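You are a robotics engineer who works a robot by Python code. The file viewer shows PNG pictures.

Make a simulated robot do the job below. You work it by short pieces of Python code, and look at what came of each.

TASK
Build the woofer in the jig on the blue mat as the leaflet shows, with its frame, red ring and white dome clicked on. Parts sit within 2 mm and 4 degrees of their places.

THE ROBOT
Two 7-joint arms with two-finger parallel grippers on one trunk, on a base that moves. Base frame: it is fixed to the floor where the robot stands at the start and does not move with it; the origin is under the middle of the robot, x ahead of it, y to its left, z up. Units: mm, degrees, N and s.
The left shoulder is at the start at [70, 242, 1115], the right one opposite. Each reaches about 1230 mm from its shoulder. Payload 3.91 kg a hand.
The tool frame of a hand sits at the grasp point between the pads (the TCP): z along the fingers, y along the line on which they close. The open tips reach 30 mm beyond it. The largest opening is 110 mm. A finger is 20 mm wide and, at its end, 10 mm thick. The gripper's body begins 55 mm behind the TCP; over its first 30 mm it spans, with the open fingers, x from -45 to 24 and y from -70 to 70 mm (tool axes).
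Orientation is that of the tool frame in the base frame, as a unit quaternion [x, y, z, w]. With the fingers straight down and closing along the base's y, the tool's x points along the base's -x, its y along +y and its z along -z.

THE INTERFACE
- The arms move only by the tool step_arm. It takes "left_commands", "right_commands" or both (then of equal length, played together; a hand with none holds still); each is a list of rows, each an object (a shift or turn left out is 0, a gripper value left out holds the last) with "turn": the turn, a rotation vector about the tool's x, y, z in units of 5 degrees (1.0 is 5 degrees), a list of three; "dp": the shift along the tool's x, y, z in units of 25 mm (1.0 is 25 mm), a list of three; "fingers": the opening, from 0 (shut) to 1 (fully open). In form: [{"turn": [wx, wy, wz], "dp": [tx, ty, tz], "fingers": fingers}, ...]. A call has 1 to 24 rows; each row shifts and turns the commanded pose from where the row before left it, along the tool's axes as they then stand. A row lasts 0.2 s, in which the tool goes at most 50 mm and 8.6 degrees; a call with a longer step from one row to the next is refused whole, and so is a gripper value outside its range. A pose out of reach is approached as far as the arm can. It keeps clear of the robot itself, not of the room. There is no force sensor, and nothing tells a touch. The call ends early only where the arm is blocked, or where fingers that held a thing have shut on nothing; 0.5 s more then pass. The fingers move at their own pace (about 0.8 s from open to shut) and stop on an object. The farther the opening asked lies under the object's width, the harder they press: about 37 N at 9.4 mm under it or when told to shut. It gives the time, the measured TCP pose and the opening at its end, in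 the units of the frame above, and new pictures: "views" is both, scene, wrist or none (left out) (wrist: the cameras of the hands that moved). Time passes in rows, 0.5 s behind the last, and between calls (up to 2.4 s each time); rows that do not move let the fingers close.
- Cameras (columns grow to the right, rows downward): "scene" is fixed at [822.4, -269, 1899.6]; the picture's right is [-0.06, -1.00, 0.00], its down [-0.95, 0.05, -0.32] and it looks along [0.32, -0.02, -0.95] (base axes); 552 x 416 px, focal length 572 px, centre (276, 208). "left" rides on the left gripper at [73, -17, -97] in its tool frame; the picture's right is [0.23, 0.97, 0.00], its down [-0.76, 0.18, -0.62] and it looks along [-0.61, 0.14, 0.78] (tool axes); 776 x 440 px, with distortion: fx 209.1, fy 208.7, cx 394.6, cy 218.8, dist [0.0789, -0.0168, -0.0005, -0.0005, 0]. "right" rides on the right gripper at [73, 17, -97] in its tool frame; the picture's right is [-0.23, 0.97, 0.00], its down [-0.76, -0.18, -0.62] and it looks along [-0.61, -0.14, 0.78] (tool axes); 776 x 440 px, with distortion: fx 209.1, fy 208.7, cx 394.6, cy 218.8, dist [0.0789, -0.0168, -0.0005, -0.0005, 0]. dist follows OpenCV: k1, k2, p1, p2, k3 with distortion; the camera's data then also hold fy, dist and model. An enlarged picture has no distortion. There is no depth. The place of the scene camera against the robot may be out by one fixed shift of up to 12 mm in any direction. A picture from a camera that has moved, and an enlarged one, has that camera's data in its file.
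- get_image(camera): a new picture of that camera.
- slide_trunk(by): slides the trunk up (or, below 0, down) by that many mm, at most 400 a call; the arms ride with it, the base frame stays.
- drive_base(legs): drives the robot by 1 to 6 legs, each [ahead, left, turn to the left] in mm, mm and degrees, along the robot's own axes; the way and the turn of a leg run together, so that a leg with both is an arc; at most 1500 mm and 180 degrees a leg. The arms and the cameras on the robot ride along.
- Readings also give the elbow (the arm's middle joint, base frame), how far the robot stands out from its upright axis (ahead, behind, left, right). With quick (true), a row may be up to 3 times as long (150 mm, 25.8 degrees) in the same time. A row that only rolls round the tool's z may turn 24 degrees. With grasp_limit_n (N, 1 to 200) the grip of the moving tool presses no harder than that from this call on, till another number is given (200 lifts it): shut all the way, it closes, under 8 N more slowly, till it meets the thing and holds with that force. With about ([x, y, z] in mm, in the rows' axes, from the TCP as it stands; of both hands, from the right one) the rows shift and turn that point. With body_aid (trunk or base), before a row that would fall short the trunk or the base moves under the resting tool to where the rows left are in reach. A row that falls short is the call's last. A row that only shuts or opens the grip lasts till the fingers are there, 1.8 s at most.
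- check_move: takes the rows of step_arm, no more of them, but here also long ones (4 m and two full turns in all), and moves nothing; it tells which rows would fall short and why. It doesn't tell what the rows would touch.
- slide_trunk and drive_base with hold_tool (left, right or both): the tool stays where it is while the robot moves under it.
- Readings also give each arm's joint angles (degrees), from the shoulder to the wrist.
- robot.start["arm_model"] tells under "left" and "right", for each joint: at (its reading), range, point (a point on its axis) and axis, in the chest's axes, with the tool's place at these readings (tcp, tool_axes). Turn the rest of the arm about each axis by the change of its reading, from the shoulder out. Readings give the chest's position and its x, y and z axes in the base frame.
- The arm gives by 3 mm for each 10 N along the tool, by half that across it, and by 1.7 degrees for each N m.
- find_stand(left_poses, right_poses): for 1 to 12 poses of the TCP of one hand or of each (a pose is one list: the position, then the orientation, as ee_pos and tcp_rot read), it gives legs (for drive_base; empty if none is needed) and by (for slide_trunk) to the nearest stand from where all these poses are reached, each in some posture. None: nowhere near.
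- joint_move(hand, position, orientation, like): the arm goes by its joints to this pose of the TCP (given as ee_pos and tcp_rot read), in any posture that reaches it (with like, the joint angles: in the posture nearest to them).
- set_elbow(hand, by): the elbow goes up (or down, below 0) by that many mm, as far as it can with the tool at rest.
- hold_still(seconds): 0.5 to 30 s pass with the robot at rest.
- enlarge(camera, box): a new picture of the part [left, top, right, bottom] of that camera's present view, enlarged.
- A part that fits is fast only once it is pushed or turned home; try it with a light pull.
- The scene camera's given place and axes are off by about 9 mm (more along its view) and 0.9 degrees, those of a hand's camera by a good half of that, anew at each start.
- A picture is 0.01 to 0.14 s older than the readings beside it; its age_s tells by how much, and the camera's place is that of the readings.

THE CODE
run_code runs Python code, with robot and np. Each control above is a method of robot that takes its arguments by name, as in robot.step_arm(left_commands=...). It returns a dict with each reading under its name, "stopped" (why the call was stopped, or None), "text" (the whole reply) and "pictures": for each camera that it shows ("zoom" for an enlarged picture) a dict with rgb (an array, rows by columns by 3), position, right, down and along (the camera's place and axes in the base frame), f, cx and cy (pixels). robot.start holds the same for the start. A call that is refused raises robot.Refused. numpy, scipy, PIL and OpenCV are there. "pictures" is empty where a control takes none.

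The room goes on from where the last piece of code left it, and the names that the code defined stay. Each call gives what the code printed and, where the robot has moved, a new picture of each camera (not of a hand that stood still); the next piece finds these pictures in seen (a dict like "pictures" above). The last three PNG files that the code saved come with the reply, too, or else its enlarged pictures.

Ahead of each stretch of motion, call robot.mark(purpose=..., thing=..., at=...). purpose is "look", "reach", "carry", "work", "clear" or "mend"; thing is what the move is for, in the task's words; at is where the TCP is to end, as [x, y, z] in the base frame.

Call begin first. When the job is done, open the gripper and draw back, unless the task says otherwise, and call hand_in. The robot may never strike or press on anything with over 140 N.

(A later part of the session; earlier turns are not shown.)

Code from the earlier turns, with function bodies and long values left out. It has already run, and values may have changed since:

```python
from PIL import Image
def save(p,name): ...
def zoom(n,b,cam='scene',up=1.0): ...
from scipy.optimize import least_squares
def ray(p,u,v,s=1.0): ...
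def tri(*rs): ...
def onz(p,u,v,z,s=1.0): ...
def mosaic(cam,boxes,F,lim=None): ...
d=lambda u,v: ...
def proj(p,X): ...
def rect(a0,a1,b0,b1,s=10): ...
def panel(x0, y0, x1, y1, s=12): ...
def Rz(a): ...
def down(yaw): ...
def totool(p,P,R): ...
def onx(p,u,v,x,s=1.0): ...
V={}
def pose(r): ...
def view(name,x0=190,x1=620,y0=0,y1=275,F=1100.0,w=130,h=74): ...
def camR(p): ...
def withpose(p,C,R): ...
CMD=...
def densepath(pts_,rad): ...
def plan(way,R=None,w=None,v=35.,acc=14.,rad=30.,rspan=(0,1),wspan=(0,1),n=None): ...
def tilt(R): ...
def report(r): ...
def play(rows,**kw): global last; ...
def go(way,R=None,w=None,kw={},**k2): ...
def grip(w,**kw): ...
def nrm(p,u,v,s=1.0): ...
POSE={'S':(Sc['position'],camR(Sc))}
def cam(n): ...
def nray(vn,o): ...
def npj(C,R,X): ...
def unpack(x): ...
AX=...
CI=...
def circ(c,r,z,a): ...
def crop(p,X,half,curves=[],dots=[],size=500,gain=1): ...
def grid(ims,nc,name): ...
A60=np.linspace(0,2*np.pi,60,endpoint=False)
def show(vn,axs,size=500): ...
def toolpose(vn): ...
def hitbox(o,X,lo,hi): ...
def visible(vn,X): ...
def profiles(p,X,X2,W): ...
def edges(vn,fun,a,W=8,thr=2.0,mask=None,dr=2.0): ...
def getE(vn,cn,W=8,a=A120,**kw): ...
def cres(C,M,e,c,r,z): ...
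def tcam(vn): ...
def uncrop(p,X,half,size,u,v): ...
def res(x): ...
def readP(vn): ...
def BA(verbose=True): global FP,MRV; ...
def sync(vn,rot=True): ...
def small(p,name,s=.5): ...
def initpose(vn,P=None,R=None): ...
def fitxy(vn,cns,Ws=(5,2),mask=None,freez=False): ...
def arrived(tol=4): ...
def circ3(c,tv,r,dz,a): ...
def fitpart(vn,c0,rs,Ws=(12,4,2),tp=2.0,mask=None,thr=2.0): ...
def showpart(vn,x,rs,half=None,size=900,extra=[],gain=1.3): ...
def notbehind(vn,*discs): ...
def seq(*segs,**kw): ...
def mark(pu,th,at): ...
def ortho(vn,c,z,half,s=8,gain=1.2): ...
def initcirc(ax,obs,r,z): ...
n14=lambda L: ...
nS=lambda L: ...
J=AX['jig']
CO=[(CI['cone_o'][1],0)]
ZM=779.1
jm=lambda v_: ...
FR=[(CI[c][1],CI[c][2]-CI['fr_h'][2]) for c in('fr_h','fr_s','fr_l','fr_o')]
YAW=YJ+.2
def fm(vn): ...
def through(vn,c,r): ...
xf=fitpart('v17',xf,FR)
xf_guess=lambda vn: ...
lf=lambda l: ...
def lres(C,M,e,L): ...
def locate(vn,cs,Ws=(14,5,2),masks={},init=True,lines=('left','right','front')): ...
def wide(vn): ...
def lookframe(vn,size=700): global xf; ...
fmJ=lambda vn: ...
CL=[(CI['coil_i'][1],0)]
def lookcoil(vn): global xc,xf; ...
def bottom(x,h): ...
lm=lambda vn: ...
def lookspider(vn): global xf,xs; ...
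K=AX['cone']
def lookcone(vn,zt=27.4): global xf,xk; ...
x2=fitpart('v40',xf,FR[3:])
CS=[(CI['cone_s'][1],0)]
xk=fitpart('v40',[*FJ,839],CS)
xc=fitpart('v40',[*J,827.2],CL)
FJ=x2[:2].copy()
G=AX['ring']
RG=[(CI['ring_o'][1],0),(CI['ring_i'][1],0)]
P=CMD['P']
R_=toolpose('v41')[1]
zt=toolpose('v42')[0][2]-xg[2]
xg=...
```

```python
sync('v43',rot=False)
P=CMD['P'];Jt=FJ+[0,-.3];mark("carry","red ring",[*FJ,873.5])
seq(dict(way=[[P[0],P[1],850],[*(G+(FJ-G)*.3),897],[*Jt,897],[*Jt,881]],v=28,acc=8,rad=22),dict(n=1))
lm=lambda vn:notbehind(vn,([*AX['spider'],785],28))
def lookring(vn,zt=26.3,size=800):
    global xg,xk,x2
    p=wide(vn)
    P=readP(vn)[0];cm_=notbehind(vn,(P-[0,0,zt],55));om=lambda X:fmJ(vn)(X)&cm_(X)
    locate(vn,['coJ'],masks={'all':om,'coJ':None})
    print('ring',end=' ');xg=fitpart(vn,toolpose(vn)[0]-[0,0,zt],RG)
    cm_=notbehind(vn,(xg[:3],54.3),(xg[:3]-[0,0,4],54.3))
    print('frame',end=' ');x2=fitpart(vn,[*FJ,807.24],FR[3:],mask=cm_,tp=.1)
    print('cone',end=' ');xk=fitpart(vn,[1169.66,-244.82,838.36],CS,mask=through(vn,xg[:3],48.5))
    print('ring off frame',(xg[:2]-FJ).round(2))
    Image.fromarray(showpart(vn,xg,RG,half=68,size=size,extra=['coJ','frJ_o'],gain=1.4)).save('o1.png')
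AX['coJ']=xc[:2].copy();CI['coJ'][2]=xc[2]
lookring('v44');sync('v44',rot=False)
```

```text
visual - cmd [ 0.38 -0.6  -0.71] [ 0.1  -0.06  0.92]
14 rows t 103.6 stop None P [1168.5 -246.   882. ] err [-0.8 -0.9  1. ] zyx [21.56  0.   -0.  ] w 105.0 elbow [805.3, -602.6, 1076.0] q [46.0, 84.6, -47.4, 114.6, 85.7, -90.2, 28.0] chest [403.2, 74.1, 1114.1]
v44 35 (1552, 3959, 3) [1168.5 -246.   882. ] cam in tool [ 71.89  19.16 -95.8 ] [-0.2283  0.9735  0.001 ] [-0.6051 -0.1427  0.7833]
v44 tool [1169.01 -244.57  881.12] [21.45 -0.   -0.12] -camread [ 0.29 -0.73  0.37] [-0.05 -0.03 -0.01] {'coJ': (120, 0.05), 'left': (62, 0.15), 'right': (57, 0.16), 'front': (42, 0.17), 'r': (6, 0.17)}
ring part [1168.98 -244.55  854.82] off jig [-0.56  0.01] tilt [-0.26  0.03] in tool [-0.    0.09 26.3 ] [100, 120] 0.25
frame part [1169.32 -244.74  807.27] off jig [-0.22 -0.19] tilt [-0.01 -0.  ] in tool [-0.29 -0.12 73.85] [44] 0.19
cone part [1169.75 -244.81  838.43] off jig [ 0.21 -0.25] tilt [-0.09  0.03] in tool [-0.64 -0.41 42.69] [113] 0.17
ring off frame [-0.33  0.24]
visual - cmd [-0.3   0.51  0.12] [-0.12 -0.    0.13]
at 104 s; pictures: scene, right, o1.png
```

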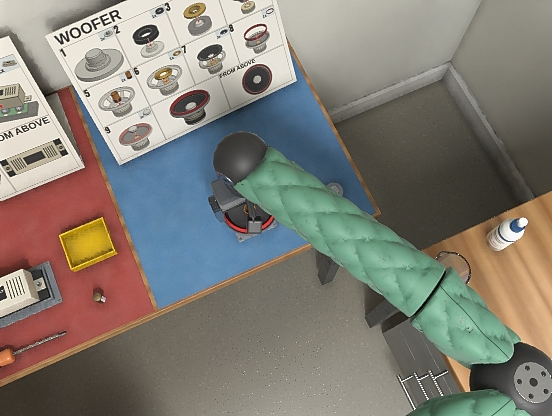

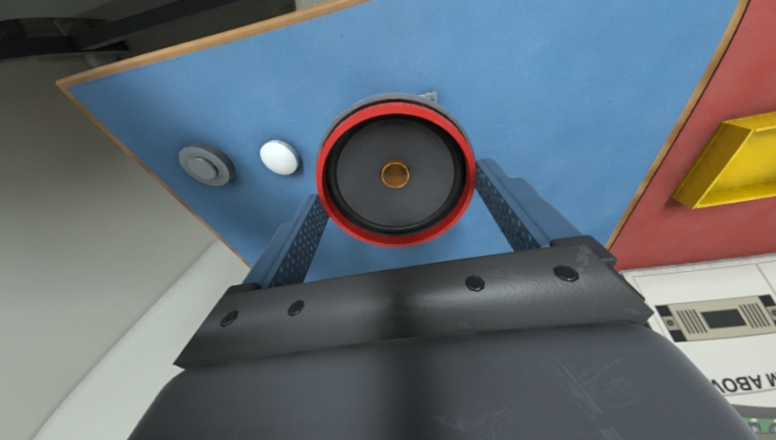

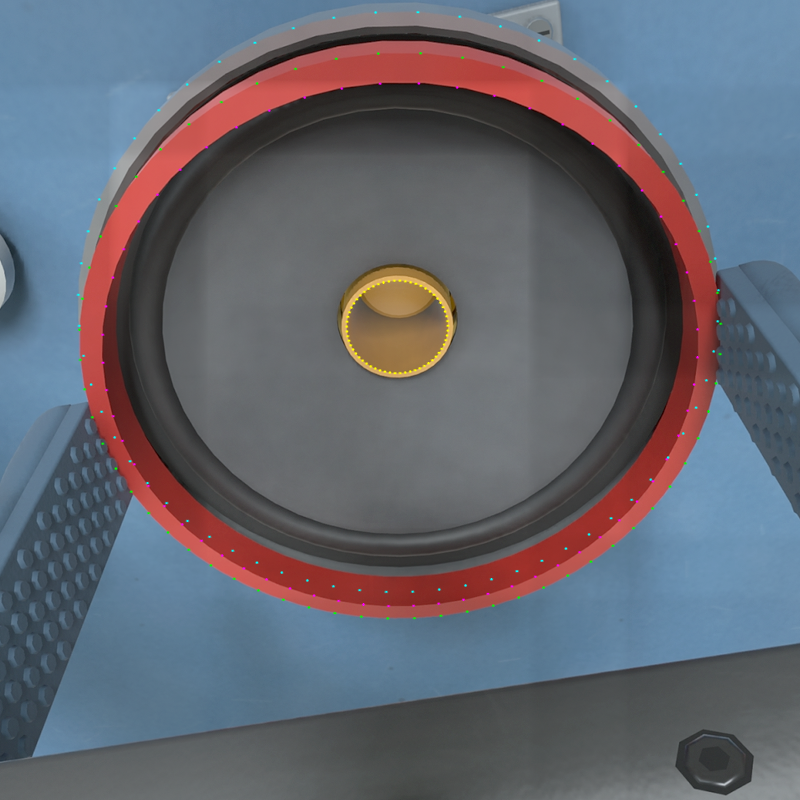

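```python
P=CMD['P']
seq(dict(way=[P+[.25,-.3,-1.5],P+[.25,-.3,-8.3]],v=2.5,acc=2,rad=.5))
lookring('v45');print(CMD['P'])
```

```text
5 rows t 104.8 stop None P [1167.6 -246.1  873.5] err [-1.7 -1.2  0.7] zyx [21.56  0.02  0.11] w 105.0 elbow [805.7, -600.6, 1076.1] q [45.5, 84.5, -47.6, 114.4, 85.5, -89.5, 27.9] chest [403.1, 74.2, 1114.1]
v45 35 (1552, 3959, 3) [1167.6 -246.1  873.5] cam in tool [ 71.29  18.06 -98.89] [-0.2275  0.9737  0.0009] [-0.6053 -0.1422  0.7831]
v45 tool [1169.42 -244.75  874.23] [21.46  0.05  0.05] -camread [ 0.64 -0.07 -1.13] [ 0.    0.01 -0.05] {'coJ': (120, 0.06), 'left': (61, 0.15), 'right': (56, 0.15), 'front': (41, 0.2), 'r': (6, 0.14)}
ring part [1169.36 -244.65  847.93] off jig [-0.18 -0.1 ] tilt [-0.08  0.09] in tool [ 0.    0.08 26.3 ] [97, 120] 0.22
frame part [1169.34 -244.67  807.26] off jig [-0.2  -0.12] tilt [-0. -0.] in tool [ 0.01  0.03 66.97] [50] 0.25
cone part [1169.67 -244.75  838.35] off jig [ 0.13 -0.19] tilt [-0.05 -0.21] in tool [-0.25 -0.13 35.88] [120] 0.19
ring off frame [0.05 0.13]
[1169.25597149 -244.87013439  872.81657017]
at 105 s; pictures: scene, right, o1.png
```

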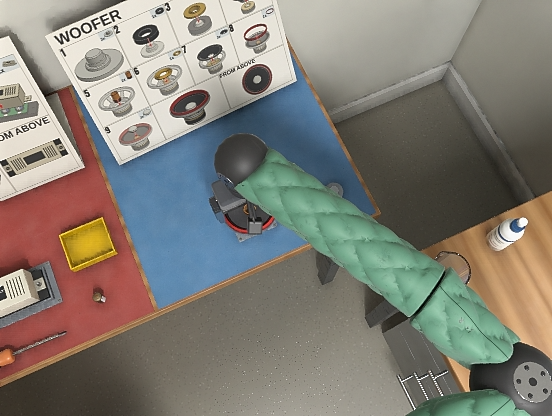

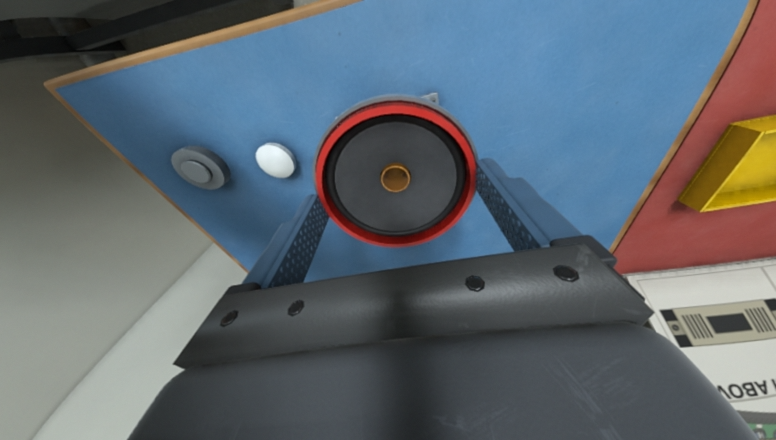

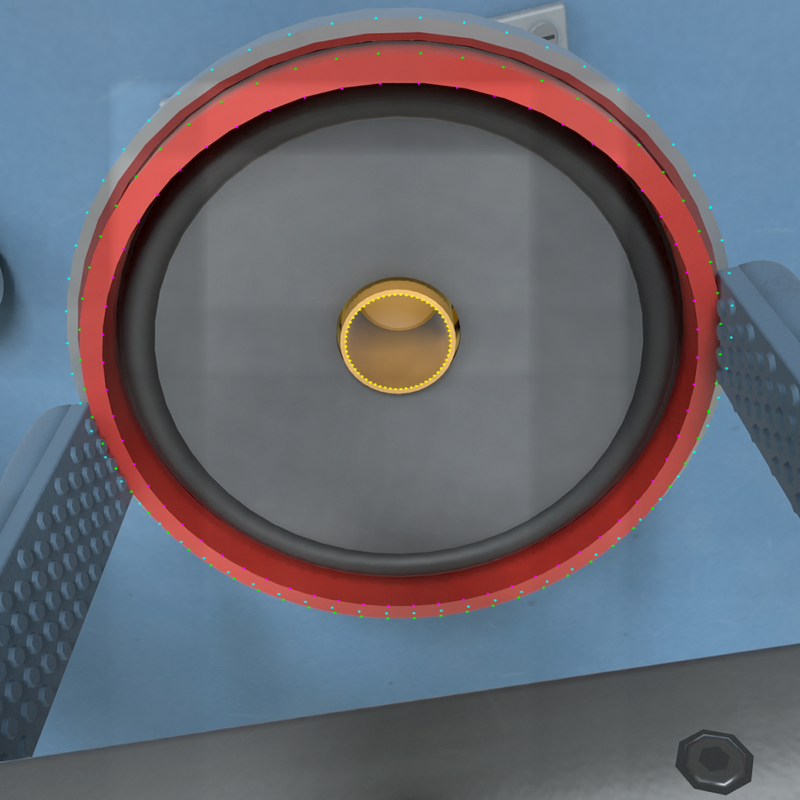

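```python
P=CMD['P'].copy();mark("work","red ring",[P[0],P[1],873.5])
seq(dict(way=[P+[0,0,-8.5]],v=3,acc=2.5),dict(n=2))
lookring('v46',size=600);print(CMD['P'])
```

```text
6 rows t 106.1 stop None P [1167.7 -246.1  873.1] err [-1.6 -1.2  8.8] zyx [21.43 -0.11  0.02] w 105.0 elbow [808.7, -603.1, 1074.7] q [45.3, 84.4, -47.6, 114.1, 85.3, -89.2, 27.7] chest [400.9, 75.1, 1113.0]
v46 35 (1552, 3959, 3) [1167.7 -246.1  873.1] cam in tool [ 71.8   16.62 -97.85] [-0.2282  0.9736 -0.0002] [-0.6056 -0.1418  0.7829]
v46 tool [1169.48 -244.75  873.81] [21.36 -0.17  0.02] -camread [ 0.53  1.4  -0.12] [-0.   -0.07  0.04] {'coJ': (120, 0.06), 'left': (61, 0.13), 'right': (56, 0.16), 'front': (41, 0.24), 'r': (6, 0.22)}
ring part [1169.45 -244.65  847.8 ] off jig [-0.09 -0.09] tilt [-0.09  0.15] in tool [ 0.06  0.13 26.01] [97, 120] 0.21
frame part [1169.42 -244.66  807.21] off jig [-0.12 -0.11] tilt [-0.  0.] in tool [ 0.21  0.15 66.6 ] [51] 0.26
cone part [1169.74 -244.74  838.27] off jig [ 0.2  -0.19] tilt [-0.06 -0.16] in tool [-0.15 -0.06 35.54] [120] 0.19
ring off frame [0.14 0.13]
[1169.25597149 -244.87013439  864.31657017]
at 106 s; pictures: scene, o1.png
```

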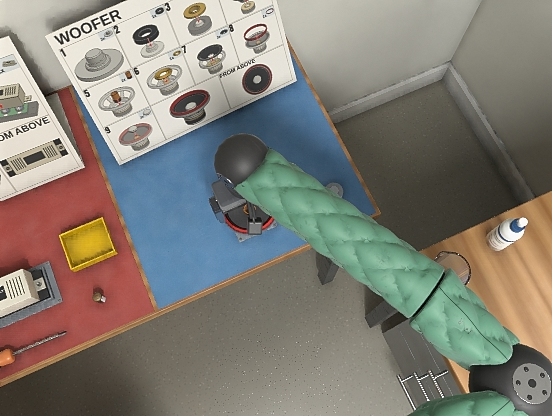

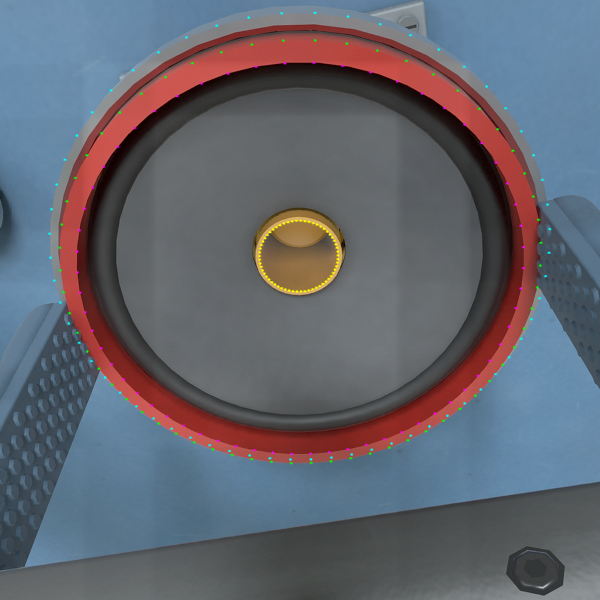

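```python
mark("work","red ring",[P[0],P[1],875.8])
go([np.r_[CMD['P'][:2],875.8]],v=4,acc=3)
lookring('v47',zt=26,size=600);print(CMD['P'])
cs=[crop(tcam(v_),[0,0,28],70,size=750,gain=1.3) for v_ in('v46','v47')];grid(cs,2,'o1.png')
```

```text
4 rows t 107.3 stop None P [1169.  -244.9  877.4] err [-0.3 -0.   1.6] zyx [21.56  0.09 -0.13] w 105.0 elbow [808.6, -600.3, 1077.6] q [45.4, 84.6, -47.4, 114.4, 85.4, -89.7, 27.9] chest [403.7, 73.8, 1113.8]
v47 35 (1552, 3959, 3) [1169.  -244.9  877.4] cam in tool [ 72.61  16.41 -96.56] [-0.2276  0.9737 -0.0014] [-0.6068 -0.1407  0.7822]
v47 tool [1169.62 -245.28  875.59] [21.46 -0.04 -0.13] -camread [-0.05 -0.01 -1.43] [-0.08 -0.09 -0.03] {'coJ': (120, 0.07), 'left': (61, 0.12), 'right': (57, 0.17), 'front': (41, 0.25), 'r': (6, 0.27)}
ring part [1169.52 -245.24  849.62] off jig [-0.02 -0.69] tilt [-0.16  0.15] in tool [ 0.08  0.13 25.97] [98, 120] 0.21
frame part [1169.5  -245.27  809.02] off jig [-0.04 -0.72] tilt [-0.01 -0.  ] in tool [ 0.1   0.2  66.58] [51] 0.27
cone part [1169.82 -245.35  840.03] off jig [ 0.28 -0.79] tilt [-0.13 -0.14] in tool [-0.16 -0.05 35.56] [120] 0.19
ring off frame [ 0.21 -0.46]
[1169.25597149 -244.87013439  875.8       ]
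at 107 s; pictures: scene, o1.png
```

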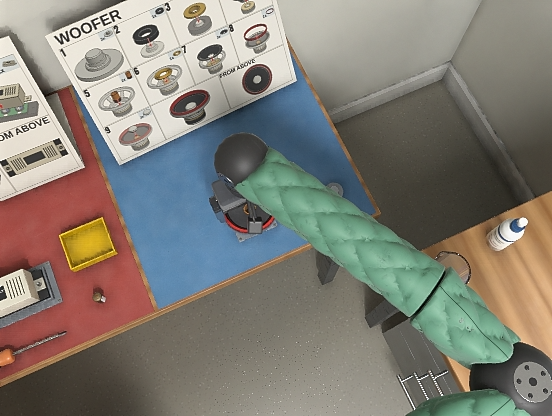

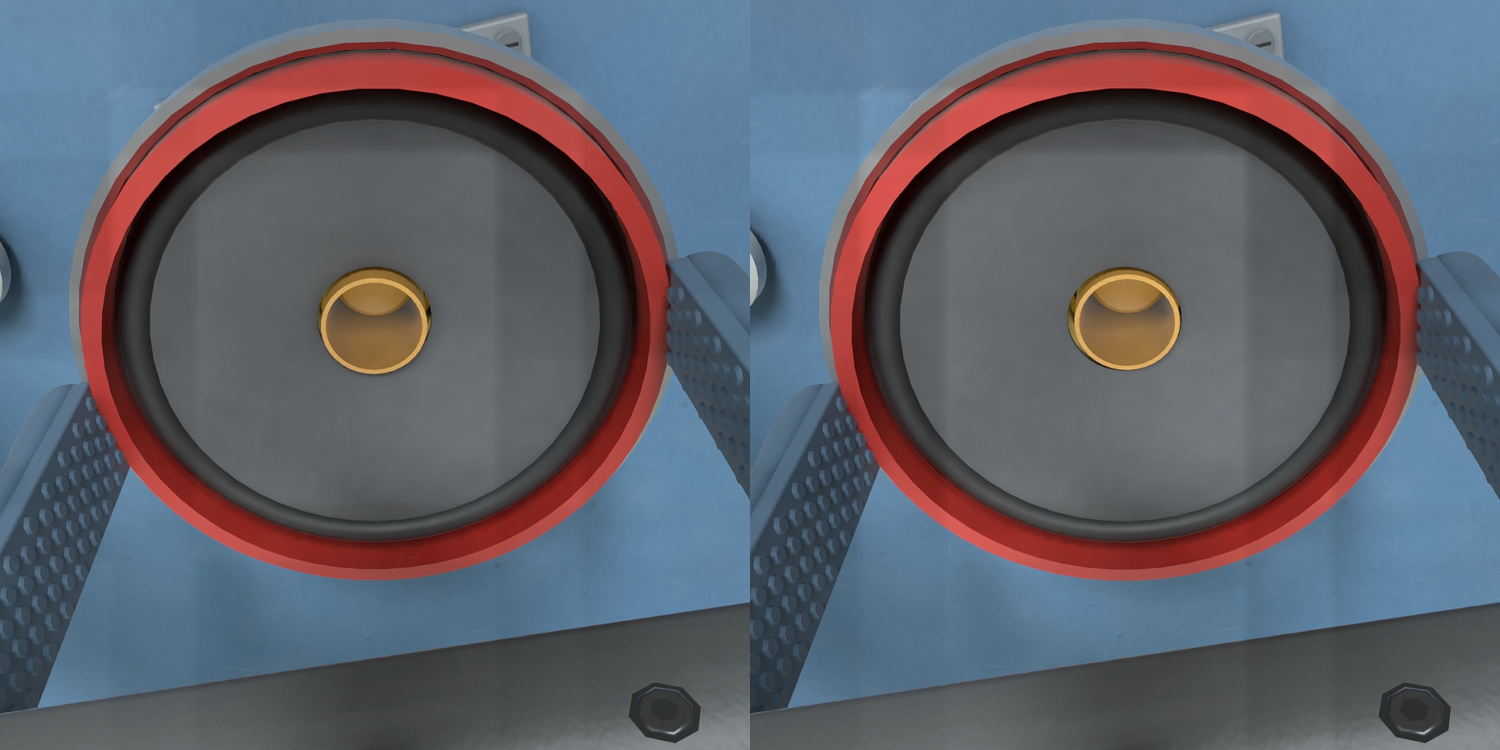

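```python
sync('v47',rot=False);P=CMD['P'];mark("carry","red ring",[P[0]-.1,P[1]+.55,873.8])
seq(dict(way=[P+[-.1,.5,-.4]]),dict(way=[P+[-.1,.5,-2.3]]))
lookring('v48',zt=26,size=500);print(CMD['P'])
D_=AX['dome'];c=CI['dome']
ims=[crop(cam(v_),[*D_,c[2]-3],24,[circ(D_,c[1],c[2],A60),circ(D_,c[1],c[2]-6,A60),circ(D_,9.4,ZM,A60)],size=500,gain=1.4) for v_ in('v2','v3','v11','v23','v28','v6')];grid(ims,3,'o1.png')
```

```text
visual - cmd [ 0.37 -0.41 -0.21] [-0.13 -0.04  0.14]
2 rows t 107.9 stop None P [1168.  -245.9  874.3] err [-1.5 -1.1  1. ] zyx [21.56  0.   -0.  ] w 105.0 elbow [808.6, -600.3, 1077.6] q [45.3, 84.5, -47.4, 114.6, 85.2, -89.5, 28.0] chest [403.6, 73.8, 1113.9]
v48 35 (1552, 3959, 3) [1168.  -245.9  874.3] cam in tool [ 71.96  18.44 -96.2 ] [-0.228   0.9736  0.0013] [-0.6068 -0.143   0.7819]
v48 tool [1169.36 -244.45  873.96] [21.42 -0.1  -0.13] -camread [ 0.74 -0.04  0.34] [-0.06  0.   -0.05] {'coJ': (120, 0.07), 'left': (61, 0.29), 'right': (56, 0.1), 'front': (41, 0.12), 'r': (6, 0.21)}
ring part [1169.29 -244.42  847.98] off jig [-0.25  0.13] tilt [-0.14  0.05] in tool [ 0.08  0.13 25.97] [98, 120] 0.22
frame part [1169.27 -244.46  807.32] off jig [-0.27  0.1 ] tilt [-0.01 -0.01] in tool [ 0.13  0.21 66.63] [50] 0.27
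cone part [1169.61 -244.52  838.4 ] off jig [0.07 0.03] tilt [-0.11 -0.25] in tool [-0.17 -0.06 35.56] [120] 0.21
ring off frame [-0.03  0.36]
[1169.52385875 -244.77570535  873.29479324]
at 108 s; pictures: scene, o1.png
```

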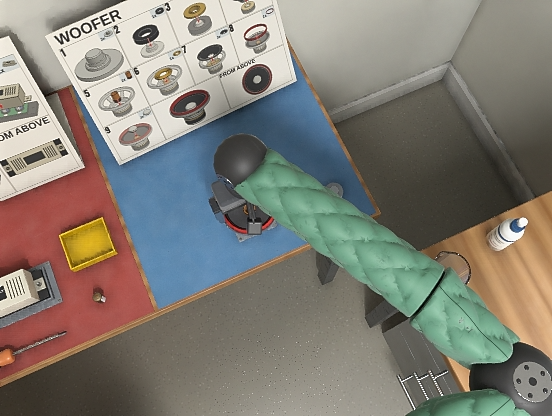

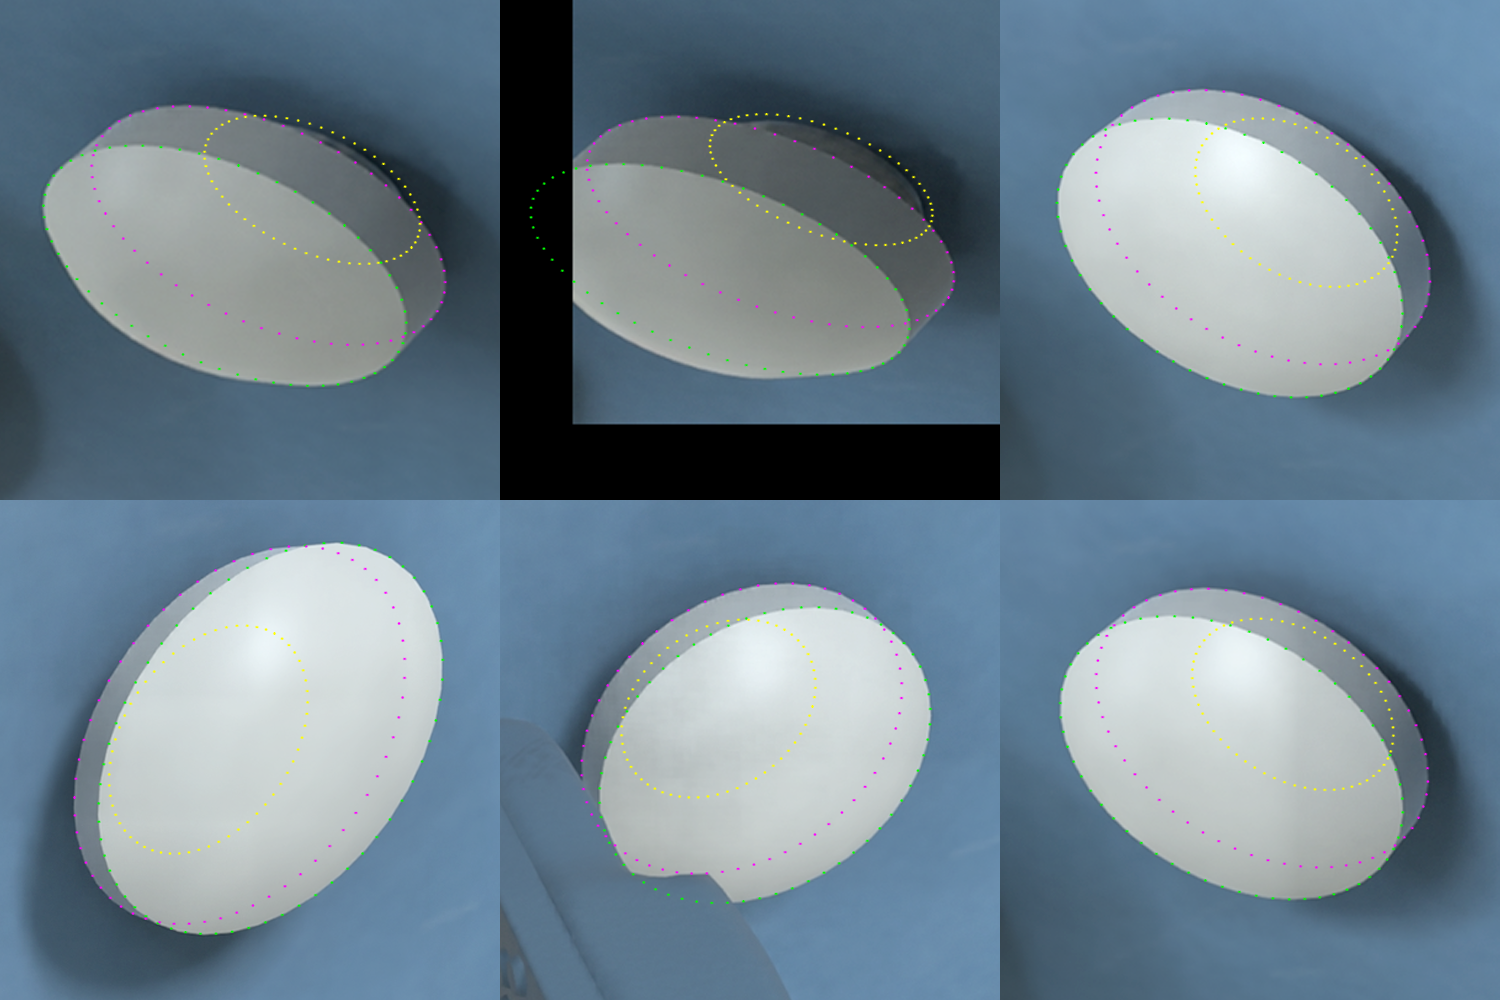

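```python
far=np.radians(YAW+np.linspace(-70,70,40));nr=far+np.pi
AX['t']=np.array([1291.2,-180.45])
for z0 in(780.6,):
    CI['t']=['t',12,z0]
    obs={}
    for v_ in('v34','v14','v23','v1','v16'):
        dv=POSE[v_][0][:2]-AX['t'];a=np.arctan2(dv[1],dv[0])+np.radians(np.linspace(-75,75,50))
        e=edges(v_,lambda a:circ(AX['t'],12,z0,a),a,6,dr=1)
        if len(e):obs[v_]=e
    f=lambda x:np.concatenate([cres(POSE[v_][0],POSE[v_][1].as_matrix(),e,x[:2],x[2],x[3])*1100 for v_,e in obs.items()])
    s=least_squares(f,[*AX['t'],12,z0],loss='soft_l1');print('hole',s.x.round(2),np.median(abs(s.fun)))
for nm in('cone_o','cone_s'):
    obs={}
    for v_ in('v34','v14','v23','v1','v16'):
        dv=POSE[v_][0][:2]-AX['t'];a=np.arctan2(dv[1],dv[0])+np.pi+np.radians(np.linspace(-100,100,80))
        e=edges(v_,lambda a:circ(AX['t'],CI[nm][1],795,a),a,4,dr=1,mask=fmJ(v_) if v_=='v23' else None)
        if len(e):obs[v_]=e
    s=least_squares(f,[*AX['t'],CI[nm][1],795],loss='soft_l1');print(nm,s.x.round(2),np.median(abs(s.fun)))
Image.fromarray(crop(cam('v23'),[*AX['t'],790],75,size=1100,gain=1.8)).save('o1.png')
```

```text
hole [1291.29 -180.38   11.57  780.12] 0.6368498987349342
cone_o [1291.09 -180.49   52.96  795.14] 0.26595133719941566
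cone_s [1291.08 -180.48   42.96  795.33] 0.20966823174820803
at 108 s; pictures: o1.png
```

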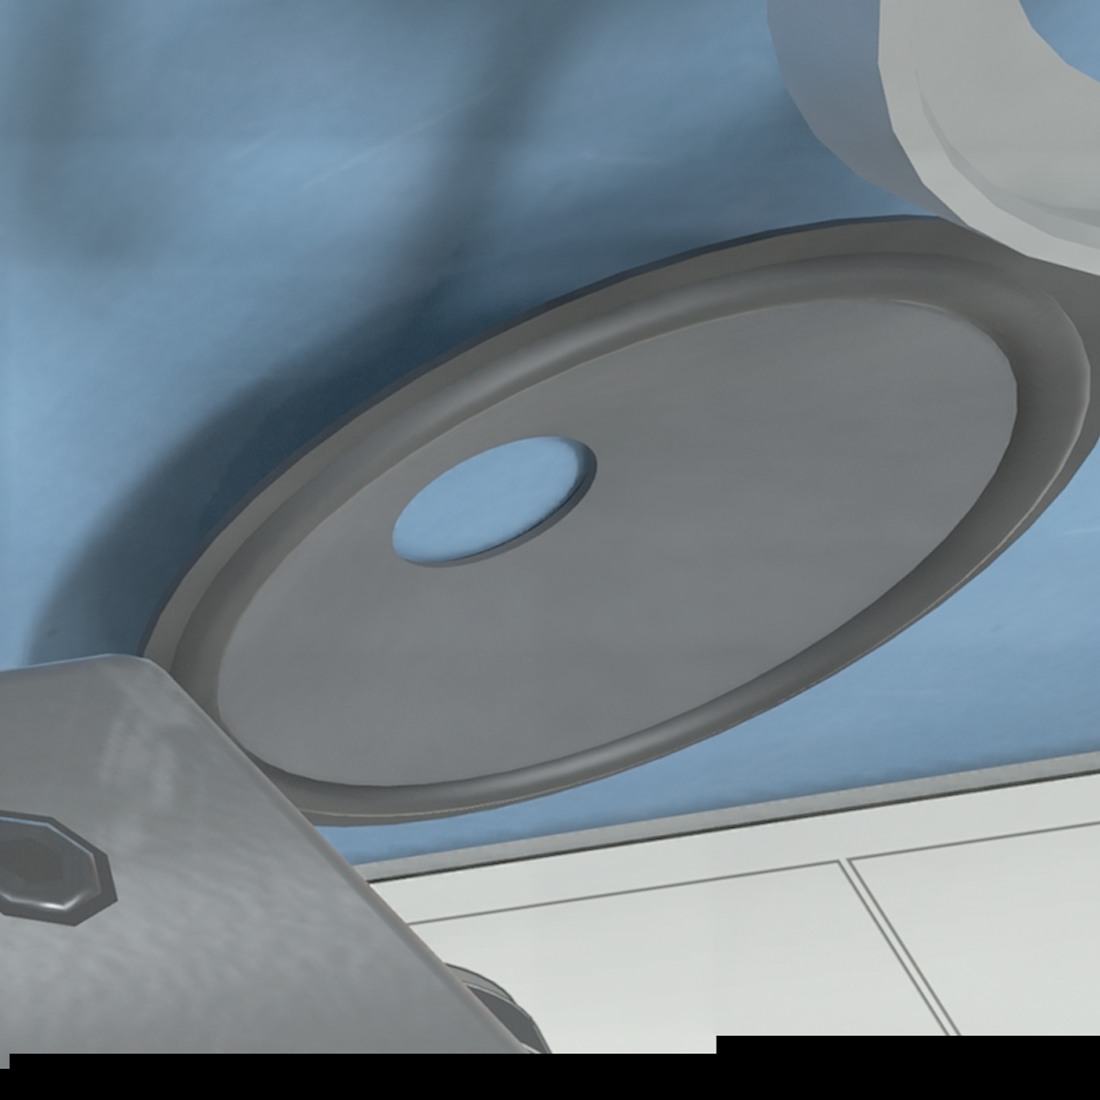

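```python
sync('v48',rot=False);P=CMD['P']
mark("clear","red ring",P);grip(110)
mark("reach","white dome",[*D_,819.5])
seq(dict(way=[[P[0],P[1],900],[*D_,900],[*D_,832]],w=44,v=22,acc=9,rad=16,wspan=(.16,.4)),dict(n=1))
p=wide('v49')
fmJ=lambda vn:notbehind(vn,([*J,848],55),([*J,843],59),([*J,835],59),([*J,800],34))
locate('v49',['dome','sB','sC'],lines=('right','front'),masks={'all':fmJ('v49')});sync('v49',rot=False)
DM=[(CI['dome'][1],0),(CI['dome'][1],-6,np.radians(YAW+180-12+np.linspace(-60,60,40)))]
xd=fitpart('v49',[*D_,CI['dome'][2]],DM)
Image.fromarray(showpart('v49',xd,DM,half=40,size=700)).save('o1.png')
```

```text
visual - cmd [-0.16  0.32  0.66] [-0.13 -0.1   0.11]
t 108.5 stop None P [1168.1 -246.2  874.6] err [-1.3 -1.7  0.6] zyx [21.56  0.   -0.  ] w 109.9 elbow [808.6, -600.3, 1077.6] q [45.3, 84.5, -47.4, 114.5, 85.3, -89.5, 27.9] chest [403.4, 73.9, 1113.9]
12 rows t 111.0 stop None P [1187.6 -351.6  832.7] err [-0.8 -2.2  0.7] zyx [21.68  0.13  0.09] w 45.8 elbow [768.8, -624.6, 1116.9] q [40.0, 91.2, -49.9, 107.4, 87.6, -79.9, 16.3] chest [403.3, 73.3, 1113.9]
v49 35 (1552, 3959, 3) [1187.6 -351.6  832.7] cam in tool [ 73.02  18.86 -95.64] [-0.2292  0.9734  0.0027] [-0.6072 -0.1452  0.7811]
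v49 tool [1188.08 -349.62  831.76] [21.73 -0.24  0.02] -camread [0.85 0.71 0.21] [ 0.07 -0.19  0.22] {'dome': (120, 0.13), 'sB': (97, 0.5), 'right': (40, 0.09), 'front': (13, 2.0), 'r': (6, 0.39)}
visual - cmd [-0.34 -0.24 -0.24] [ 0.02 -0.24  0.41]
part [1188.51 -349.38  790.89] off jig [  18.97 -104.83] tilt [-0.07 -0.14] in tool [-0.33  0.12 40.87] [120, 40] 0.08
at 111 s; pictures: scene, right, o1.png
```

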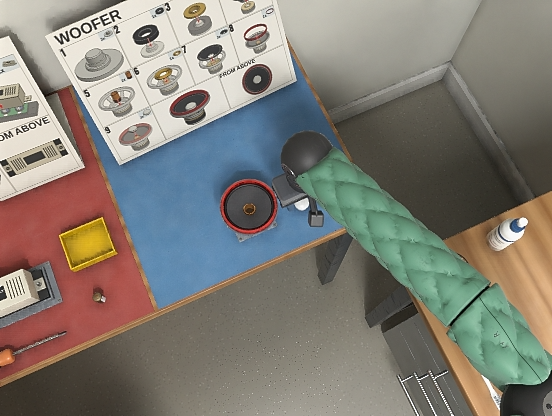

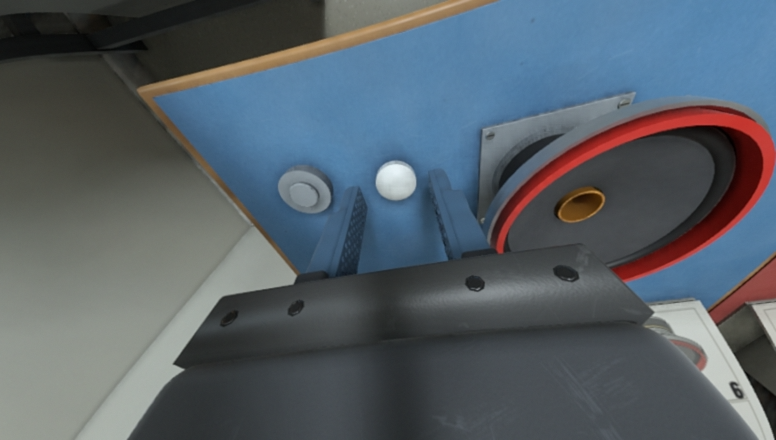

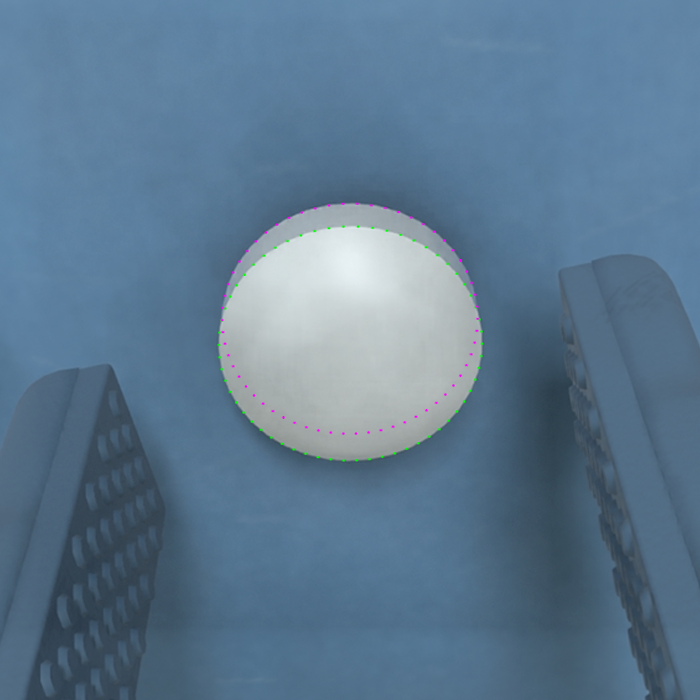

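```python
P=CMD['P'];R_=toolpose('v49')[1]
go([P+R_.apply([-.33,0,12.6])],w=37,v=5,acc=4)
def lookdome0(vn):
    global xd
    p=view(vn,x0=100,x1=680,y0=0,y1=260)
    locate(vn,['sB','sC'],lines=('right','front'),masks={'all':fmJ(vn)},Ws=(14,8,4,2))
    xd=fitpart(vn,toolpose(vn)[0]-[0,0,28.2],DM)
    Image.fromarray(showpart(vn,xd,DM,half=32,size=600)).save('o1.png');return toolpose(vn)[0][2]-xd[2]
zt=lookdome0('v50')
if 27.7<zt<28.6:
    grip(0,grasp_limit_n=22);lookdome0('v51')
```

```text
4 rows t 112.1 stop None P [1188.2 -351.   820.5] err [-0.2 -1.5  1.3] zyx [21.56 -0.34  0.06] w 37.6 elbow [767.4, -623.3, 1112.3] q [39.2, 90.9, -50.4, 107.2, 86.9, -78.5, 16.3] chest [403.4, 73.4, 1113.9]
v50 20 (1313, 2873, 3) [1188.2 -351.   820.5] cam in tool [ 73.15  16.87 -96.45] [-0.2271  0.9739 -0.0003] [-0.6057 -0.1411  0.783 ]
v50 tool [1188.84 -350.41  819.92] [21.7  -0.43  0.3 ] -camread [ 0.76  0.81 -0.01] [ 0.23 -0.11  0.18] {'sB': (92, 0.37), 'right': (36, 0.08), 'front': (18, 0.68), 'r': (6, 0.48)}
part [1188.36 -349.85  791.11] off jig [  18.82 -105.3 ] tilt [0.07 0.14] in tool [ 0.5   0.64 28.81] [119, 40] 0.1
at 112 s; pictures: scene, right, o1.png
```

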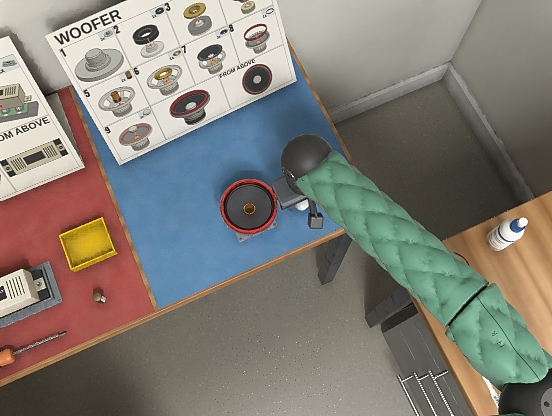

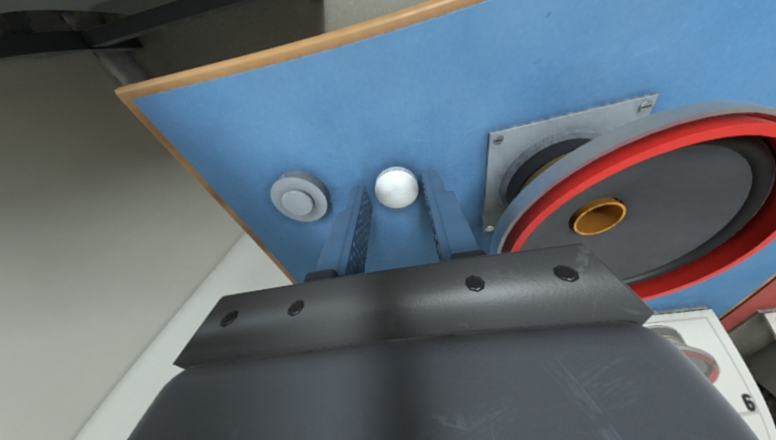

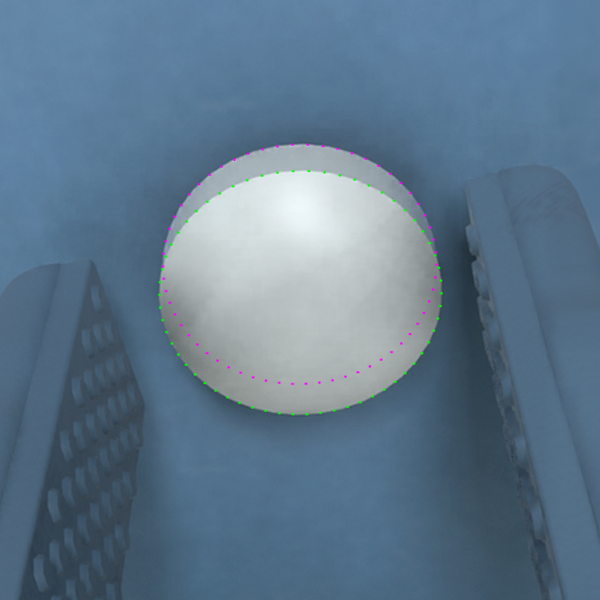

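```python
sync('v50',rot=False);P=CMD['P']
go([P+R_.apply([.35,.45,.65])])
grip(0,grasp_limit_n=22);lookdome0('v51');sync('v51',rot=False)
```

```text
visual - cmd [ 0.41 -0.92  0.76] [ 0.3  -0.43  0.39]
1 rows t 112.8 stop None P [1187.9 -351.4  820.5] err [-0.5 -1.3  1.2] zyx [21.56 -0.34  0.06] w 37.6 elbow [767.4, -623.3, 1112.3] q [39.2, 90.9, -50.5, 107.3, 86.8, -78.4, 16.5] chest [403.3, 73.4, 1113.9]
t 114.1 stop None P [1188.4 -351.1  820.6] err [ 0.  -1.   1.3] zyx [21.56 -0.09  0.13] w 28.7 elbow [767.4, -623.3, 1112.3] q [39.2, 90.9, -50.4, 107.1, 87.1, -78.6, 16.2] chest [403.3, 73.4, 1113.9]
v51 20 (1313, 2873, 3) [1188.4 -351.1  820.6] cam in tool [ 72.56  19.24 -95.04] [-0.2271  0.9738  0.0004] [-0.6053 -0.1414  0.7834]
v51 tool [1188.76 -349.55  818.22] [21.48 -0.15 -0.19] -camread [ 0.84 -0.58 -0.36] [-0.29 -0.11 -0.05] {'sB': (93, 0.55), 'sC': (12, 0.71), 'right': (36, 0.14), 'front': (32, 0.12), 'r': (6, 0.36)}
part [1188.69 -349.6   791.52] off jig [  19.15 -105.05] tilt [-2.09 -0.33] in tool [ 0.11  0.09 26.7 ] [79, 36] 0.09
visual - cmd [ 0.4   0.57 -1.05] [-0.19 -0.15  0.16]
at 114 s; pictures: scene, right, o1.png
```

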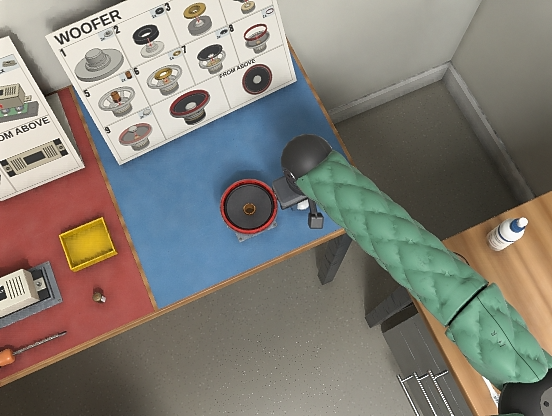

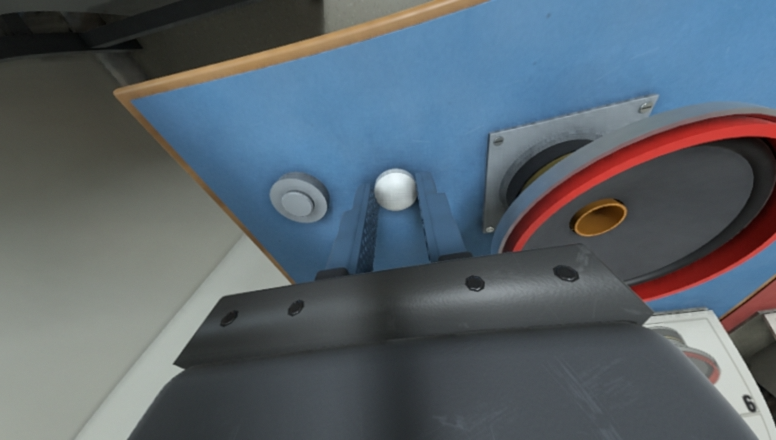

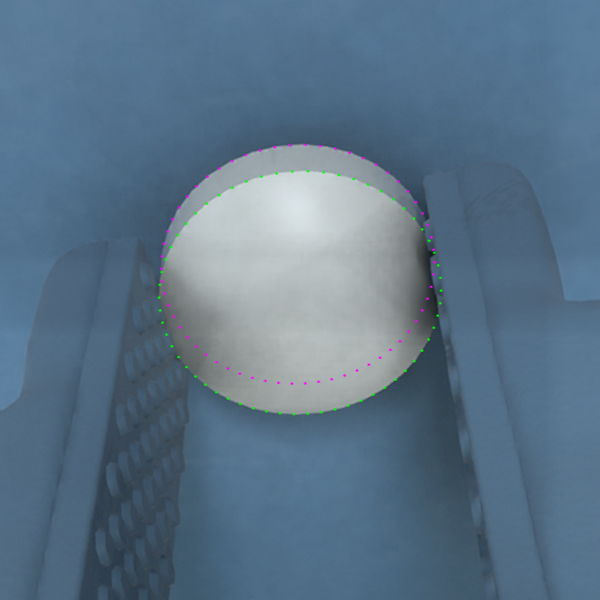

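```python
P=CMD['P'];CJ=AX['coJ'].copy();mark("carry","white dome",[*CJ,862.4]);Jt=CJ+[.1,.1]
seq(dict(way=[[P[0],P[1],906],[*Jt,906],[*Jt,869]],v=24,acc=8,rad=16),dict(n=1))
AX['rgJ']=xg[:2].copy();CI['rgJ_o']=['rgJ',RG[0][0],xg[2]];CI['rgJ_i']=['rgJ',RG[1][0],xg[2]];AX['frJ']=x2[:2].copy()
def lookdome(vn,zt=26.7,size=700):
    global xd,xg,xk
    p=wide(vn)
    locate(vn,['rgJ_i','frJ_o'],masks={'all':fmJ(vn),'rgJ_i':None,'frJ_o':notbehind(vn,([*J,848],54.5))})
    print('dome',end=' ');xd=fitpart(vn,toolpose(vn)[0]-[0,0,zt],DM)
    print('ring',end=' ');xg=fitpart(vn,xg,RG)
    print('stub off coil',(bottom(xd,12)-np.r_[CJ,827.2]).round(2))
    Image.fromarray(showpart(vn,xd,DM,half=34,size=size,extra=['coJ'],gain=1.4)).save('o1.png')
lookdome('v52');sync('v52',rot=False)
```

```text
13 rows t 117.0 stop None P [1168.2 -246.1  870.3] err [-1.4 -1.3  1.3] zyx [21.56 -0.09  0.13] w 28.7 elbow [810.1, -601.0, 1080.3] q [48.6, 84.8, -51.5, 114.4, 85.4, -88.4, 27.9] chest [402.2, 75.0, 1113.4]
v52 35 (1552, 3959, 3) [1168.2 -246.1  870.3] cam in tool [ 71.27  17.33 -94.64] [-0.2268  0.9739  0.0008] [-0.6058 -0.1418  0.7828]
v52 tool [1169.43 -244.22  868.77] [21.49 -0.11  0.06] -camread [-0.28  1.06  0.82] [-0.01 -0.01 -0.05] {'rgJ_i': (88, 0.23), 'frJ_o': (57, 0.24), 'left': (61, 0.32), 'right': (69, 0.11), 'front': (41, 0.14), 'r': (6, 0.19)}
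dome part [1169.2  -244.18  842.31] off jig [-0.34  0.37] tilt [-1.71 -0.42] in tool [ 0.26  0.12 26.46] [79, 36] 0.11
ring part [1169.3  -244.42  847.88] off jig [-0.24  0.13] tilt [-0.07  0.05] in tool [ 0.24 -0.15 20.89] [82, 88] 0.25
stub off coil [-0.21  0.34  3.12]
visual - cmd [-0.17  0.56 -0.23] [ 0.06 -0.11  0.18]
at 117 s; pictures: scene, right, o1.png
```

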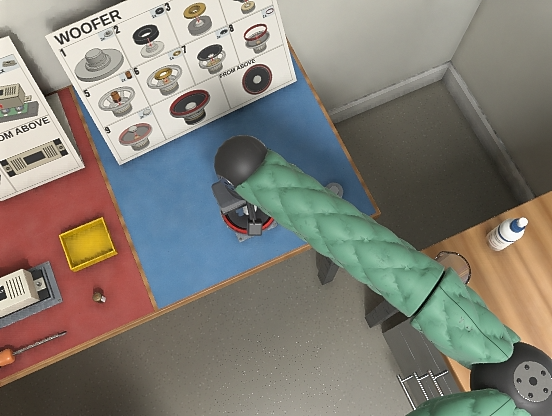

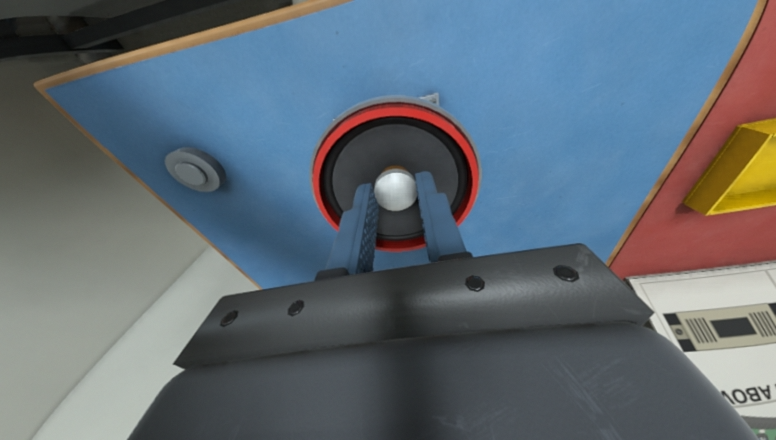

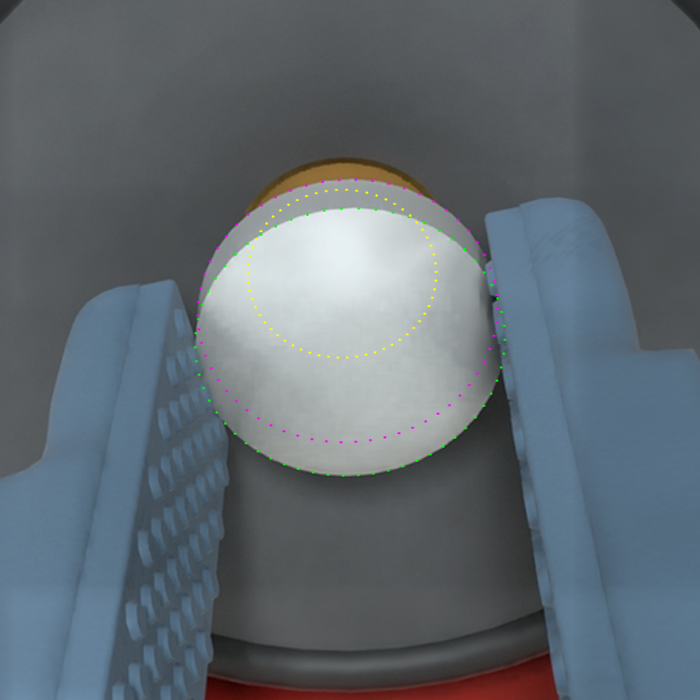

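```python
P=CMD['P']
seq(dict(way=[P+[.15,-.5,-1.5],np.r_[P[:2]+[.15,-.5],862.4]],v=2.2,acc=2,rad=.5))
lookdome('v53');print(CMD['P'])
```

```text
4 rows t 118.1 stop None P [1168.4 -246.8  864.8] err [-1.2 -2.1  2.4] zyx [21.56 -0.09  0.13] w 28.7 elbow [808.0, -600.5, 1078.5] q [48.1, 84.9, -51.7, 114.4, 85.1, -87.8, 27.8] chest [402.2, 75.0, 1113.4]
v53 35 (1552, 3959, 3) [1168.4 -246.8  864.8] cam in tool [ 72.55  18.7  -95.24] [-0.2277  0.9737 -0.0005] [-0.6066 -0.1415  0.7822]
v53 tool [1169.18 -245.28  863.  ] [21.48 -0.13  0.09] -camread [ 0.89 -0.17 -0.11] [-0.07  0.01 -0.01] {'rgJ_i': (88, 0.21), 'frJ_o': (56, 0.27), 'left': (61, 0.33), 'right': (66, 0.13), 'front': (40, 0.11), 'r': (6, 0.08)}
dome part [1168.97 -245.23  836.53] off jig [-0.57 -0.67] tilt [-1.68 -0.44] in tool [ 0.25  0.11 26.47] [79, 36] 0.1
ring part [1169.3  -244.42  847.89] off jig [-0.24  0.14] tilt [-0.08  0.04] in tool [-0.39  0.75 15.12] [85, 88] 0.26
stub off coil [-0.44 -0.7  -2.66]
[1169.58084193 -244.71971891  862.4       ]
at 118 s; pictures: scene, right, o1.png
```

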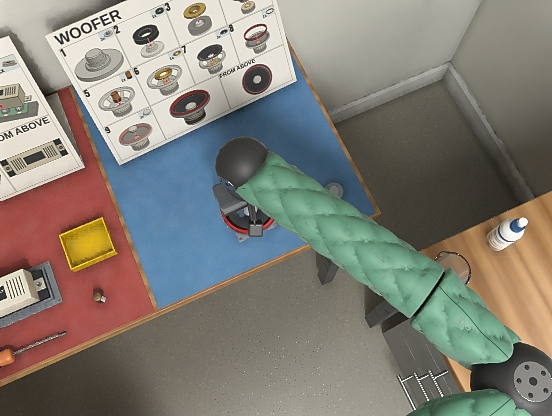

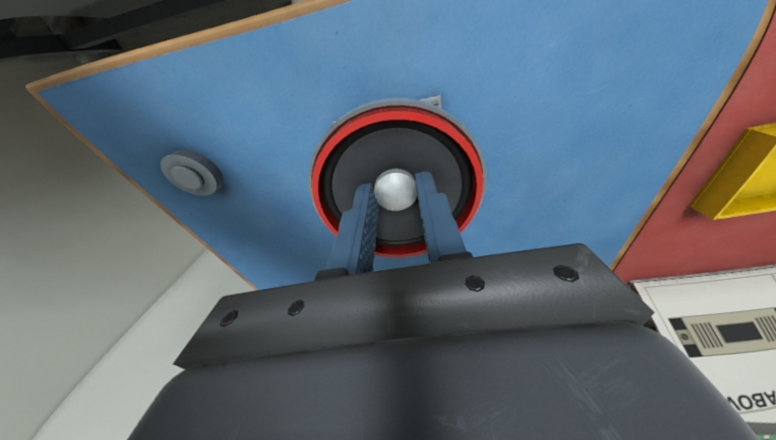

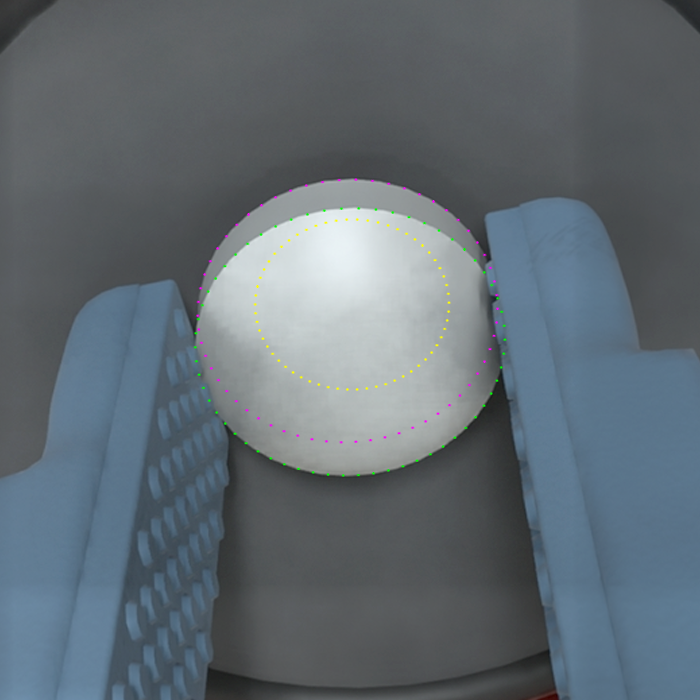

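```python
sync('v53',rot=False);P=CMD['P']
go([P+[.45,.55,-.2]])
grip(33.5)
lookdome('v54',zt=29.3);print(CMD['P'])
```

```text
visual - cmd [-0.4  -0.56  0.6 ] [ 0.09 -0.13  0.17]
1 rows t 118.7 stop None P [1168.4 -245.7  864.3] err [-1.2 -1.   1.5] zyx [21.56 -0.11  0.02] w 28.7 elbow [805.9, -598.4, 1080.5] q [48.1, 84.8, -51.7, 114.4, 85.0, -87.8, 27.9] chest [402.2, 75.0, 1113.4]
t 119.3 stop None P [1168.8 -245.9  864.4] err [-0.8 -1.2  1.6] zyx [21.56  0.14 -0.49] w 33.6 elbow [809.6, -602.4, 1078.6] q [48.2, 84.6, -51.7, 114.3, 84.7, -88.4, 28.0] chest [402.2, 75.0, 1113.4]
v54 35 (1552, 3959, 3) [1168.8 -245.9  864.4] cam in tool [ 74.    17.72 -94.33] [-0.2261  0.9741 -0.0011] [-0.6096 -0.1407  0.7801]
v54 tool [1169.85 -244.56  862.26] [21.48 -0.02 -0.42] -camread [1.84 0.88 0.21] [-0.01  0.08 -0.1 ] {'rgJ_i': (88, 0.23), 'frJ_o': (55, 0.28), 'left': (61, 0.33), 'right': (67, 0.15), 'front': (40, 0.11), 'r': (6, 0.42)}
dome part [1169.58 -244.91  834.41] off jig [ 0.04 -0.35] tilt [-0.07  0.02] in tool [ 0.31 -0.03 27.86] [120, 40] 0.1
ring part [1169.3  -244.42  847.88] off jig [-0.24  0.13] tilt [-0.07  0.05] in tool [ 0.42  0.43 14.38] [84, 88] 0.24
stub off coil [ 0.08 -0.05 -4.79]
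[1169.63166005 -244.73019378  862.80240278]
at 119 s; pictures: scene, right, o1.png
```

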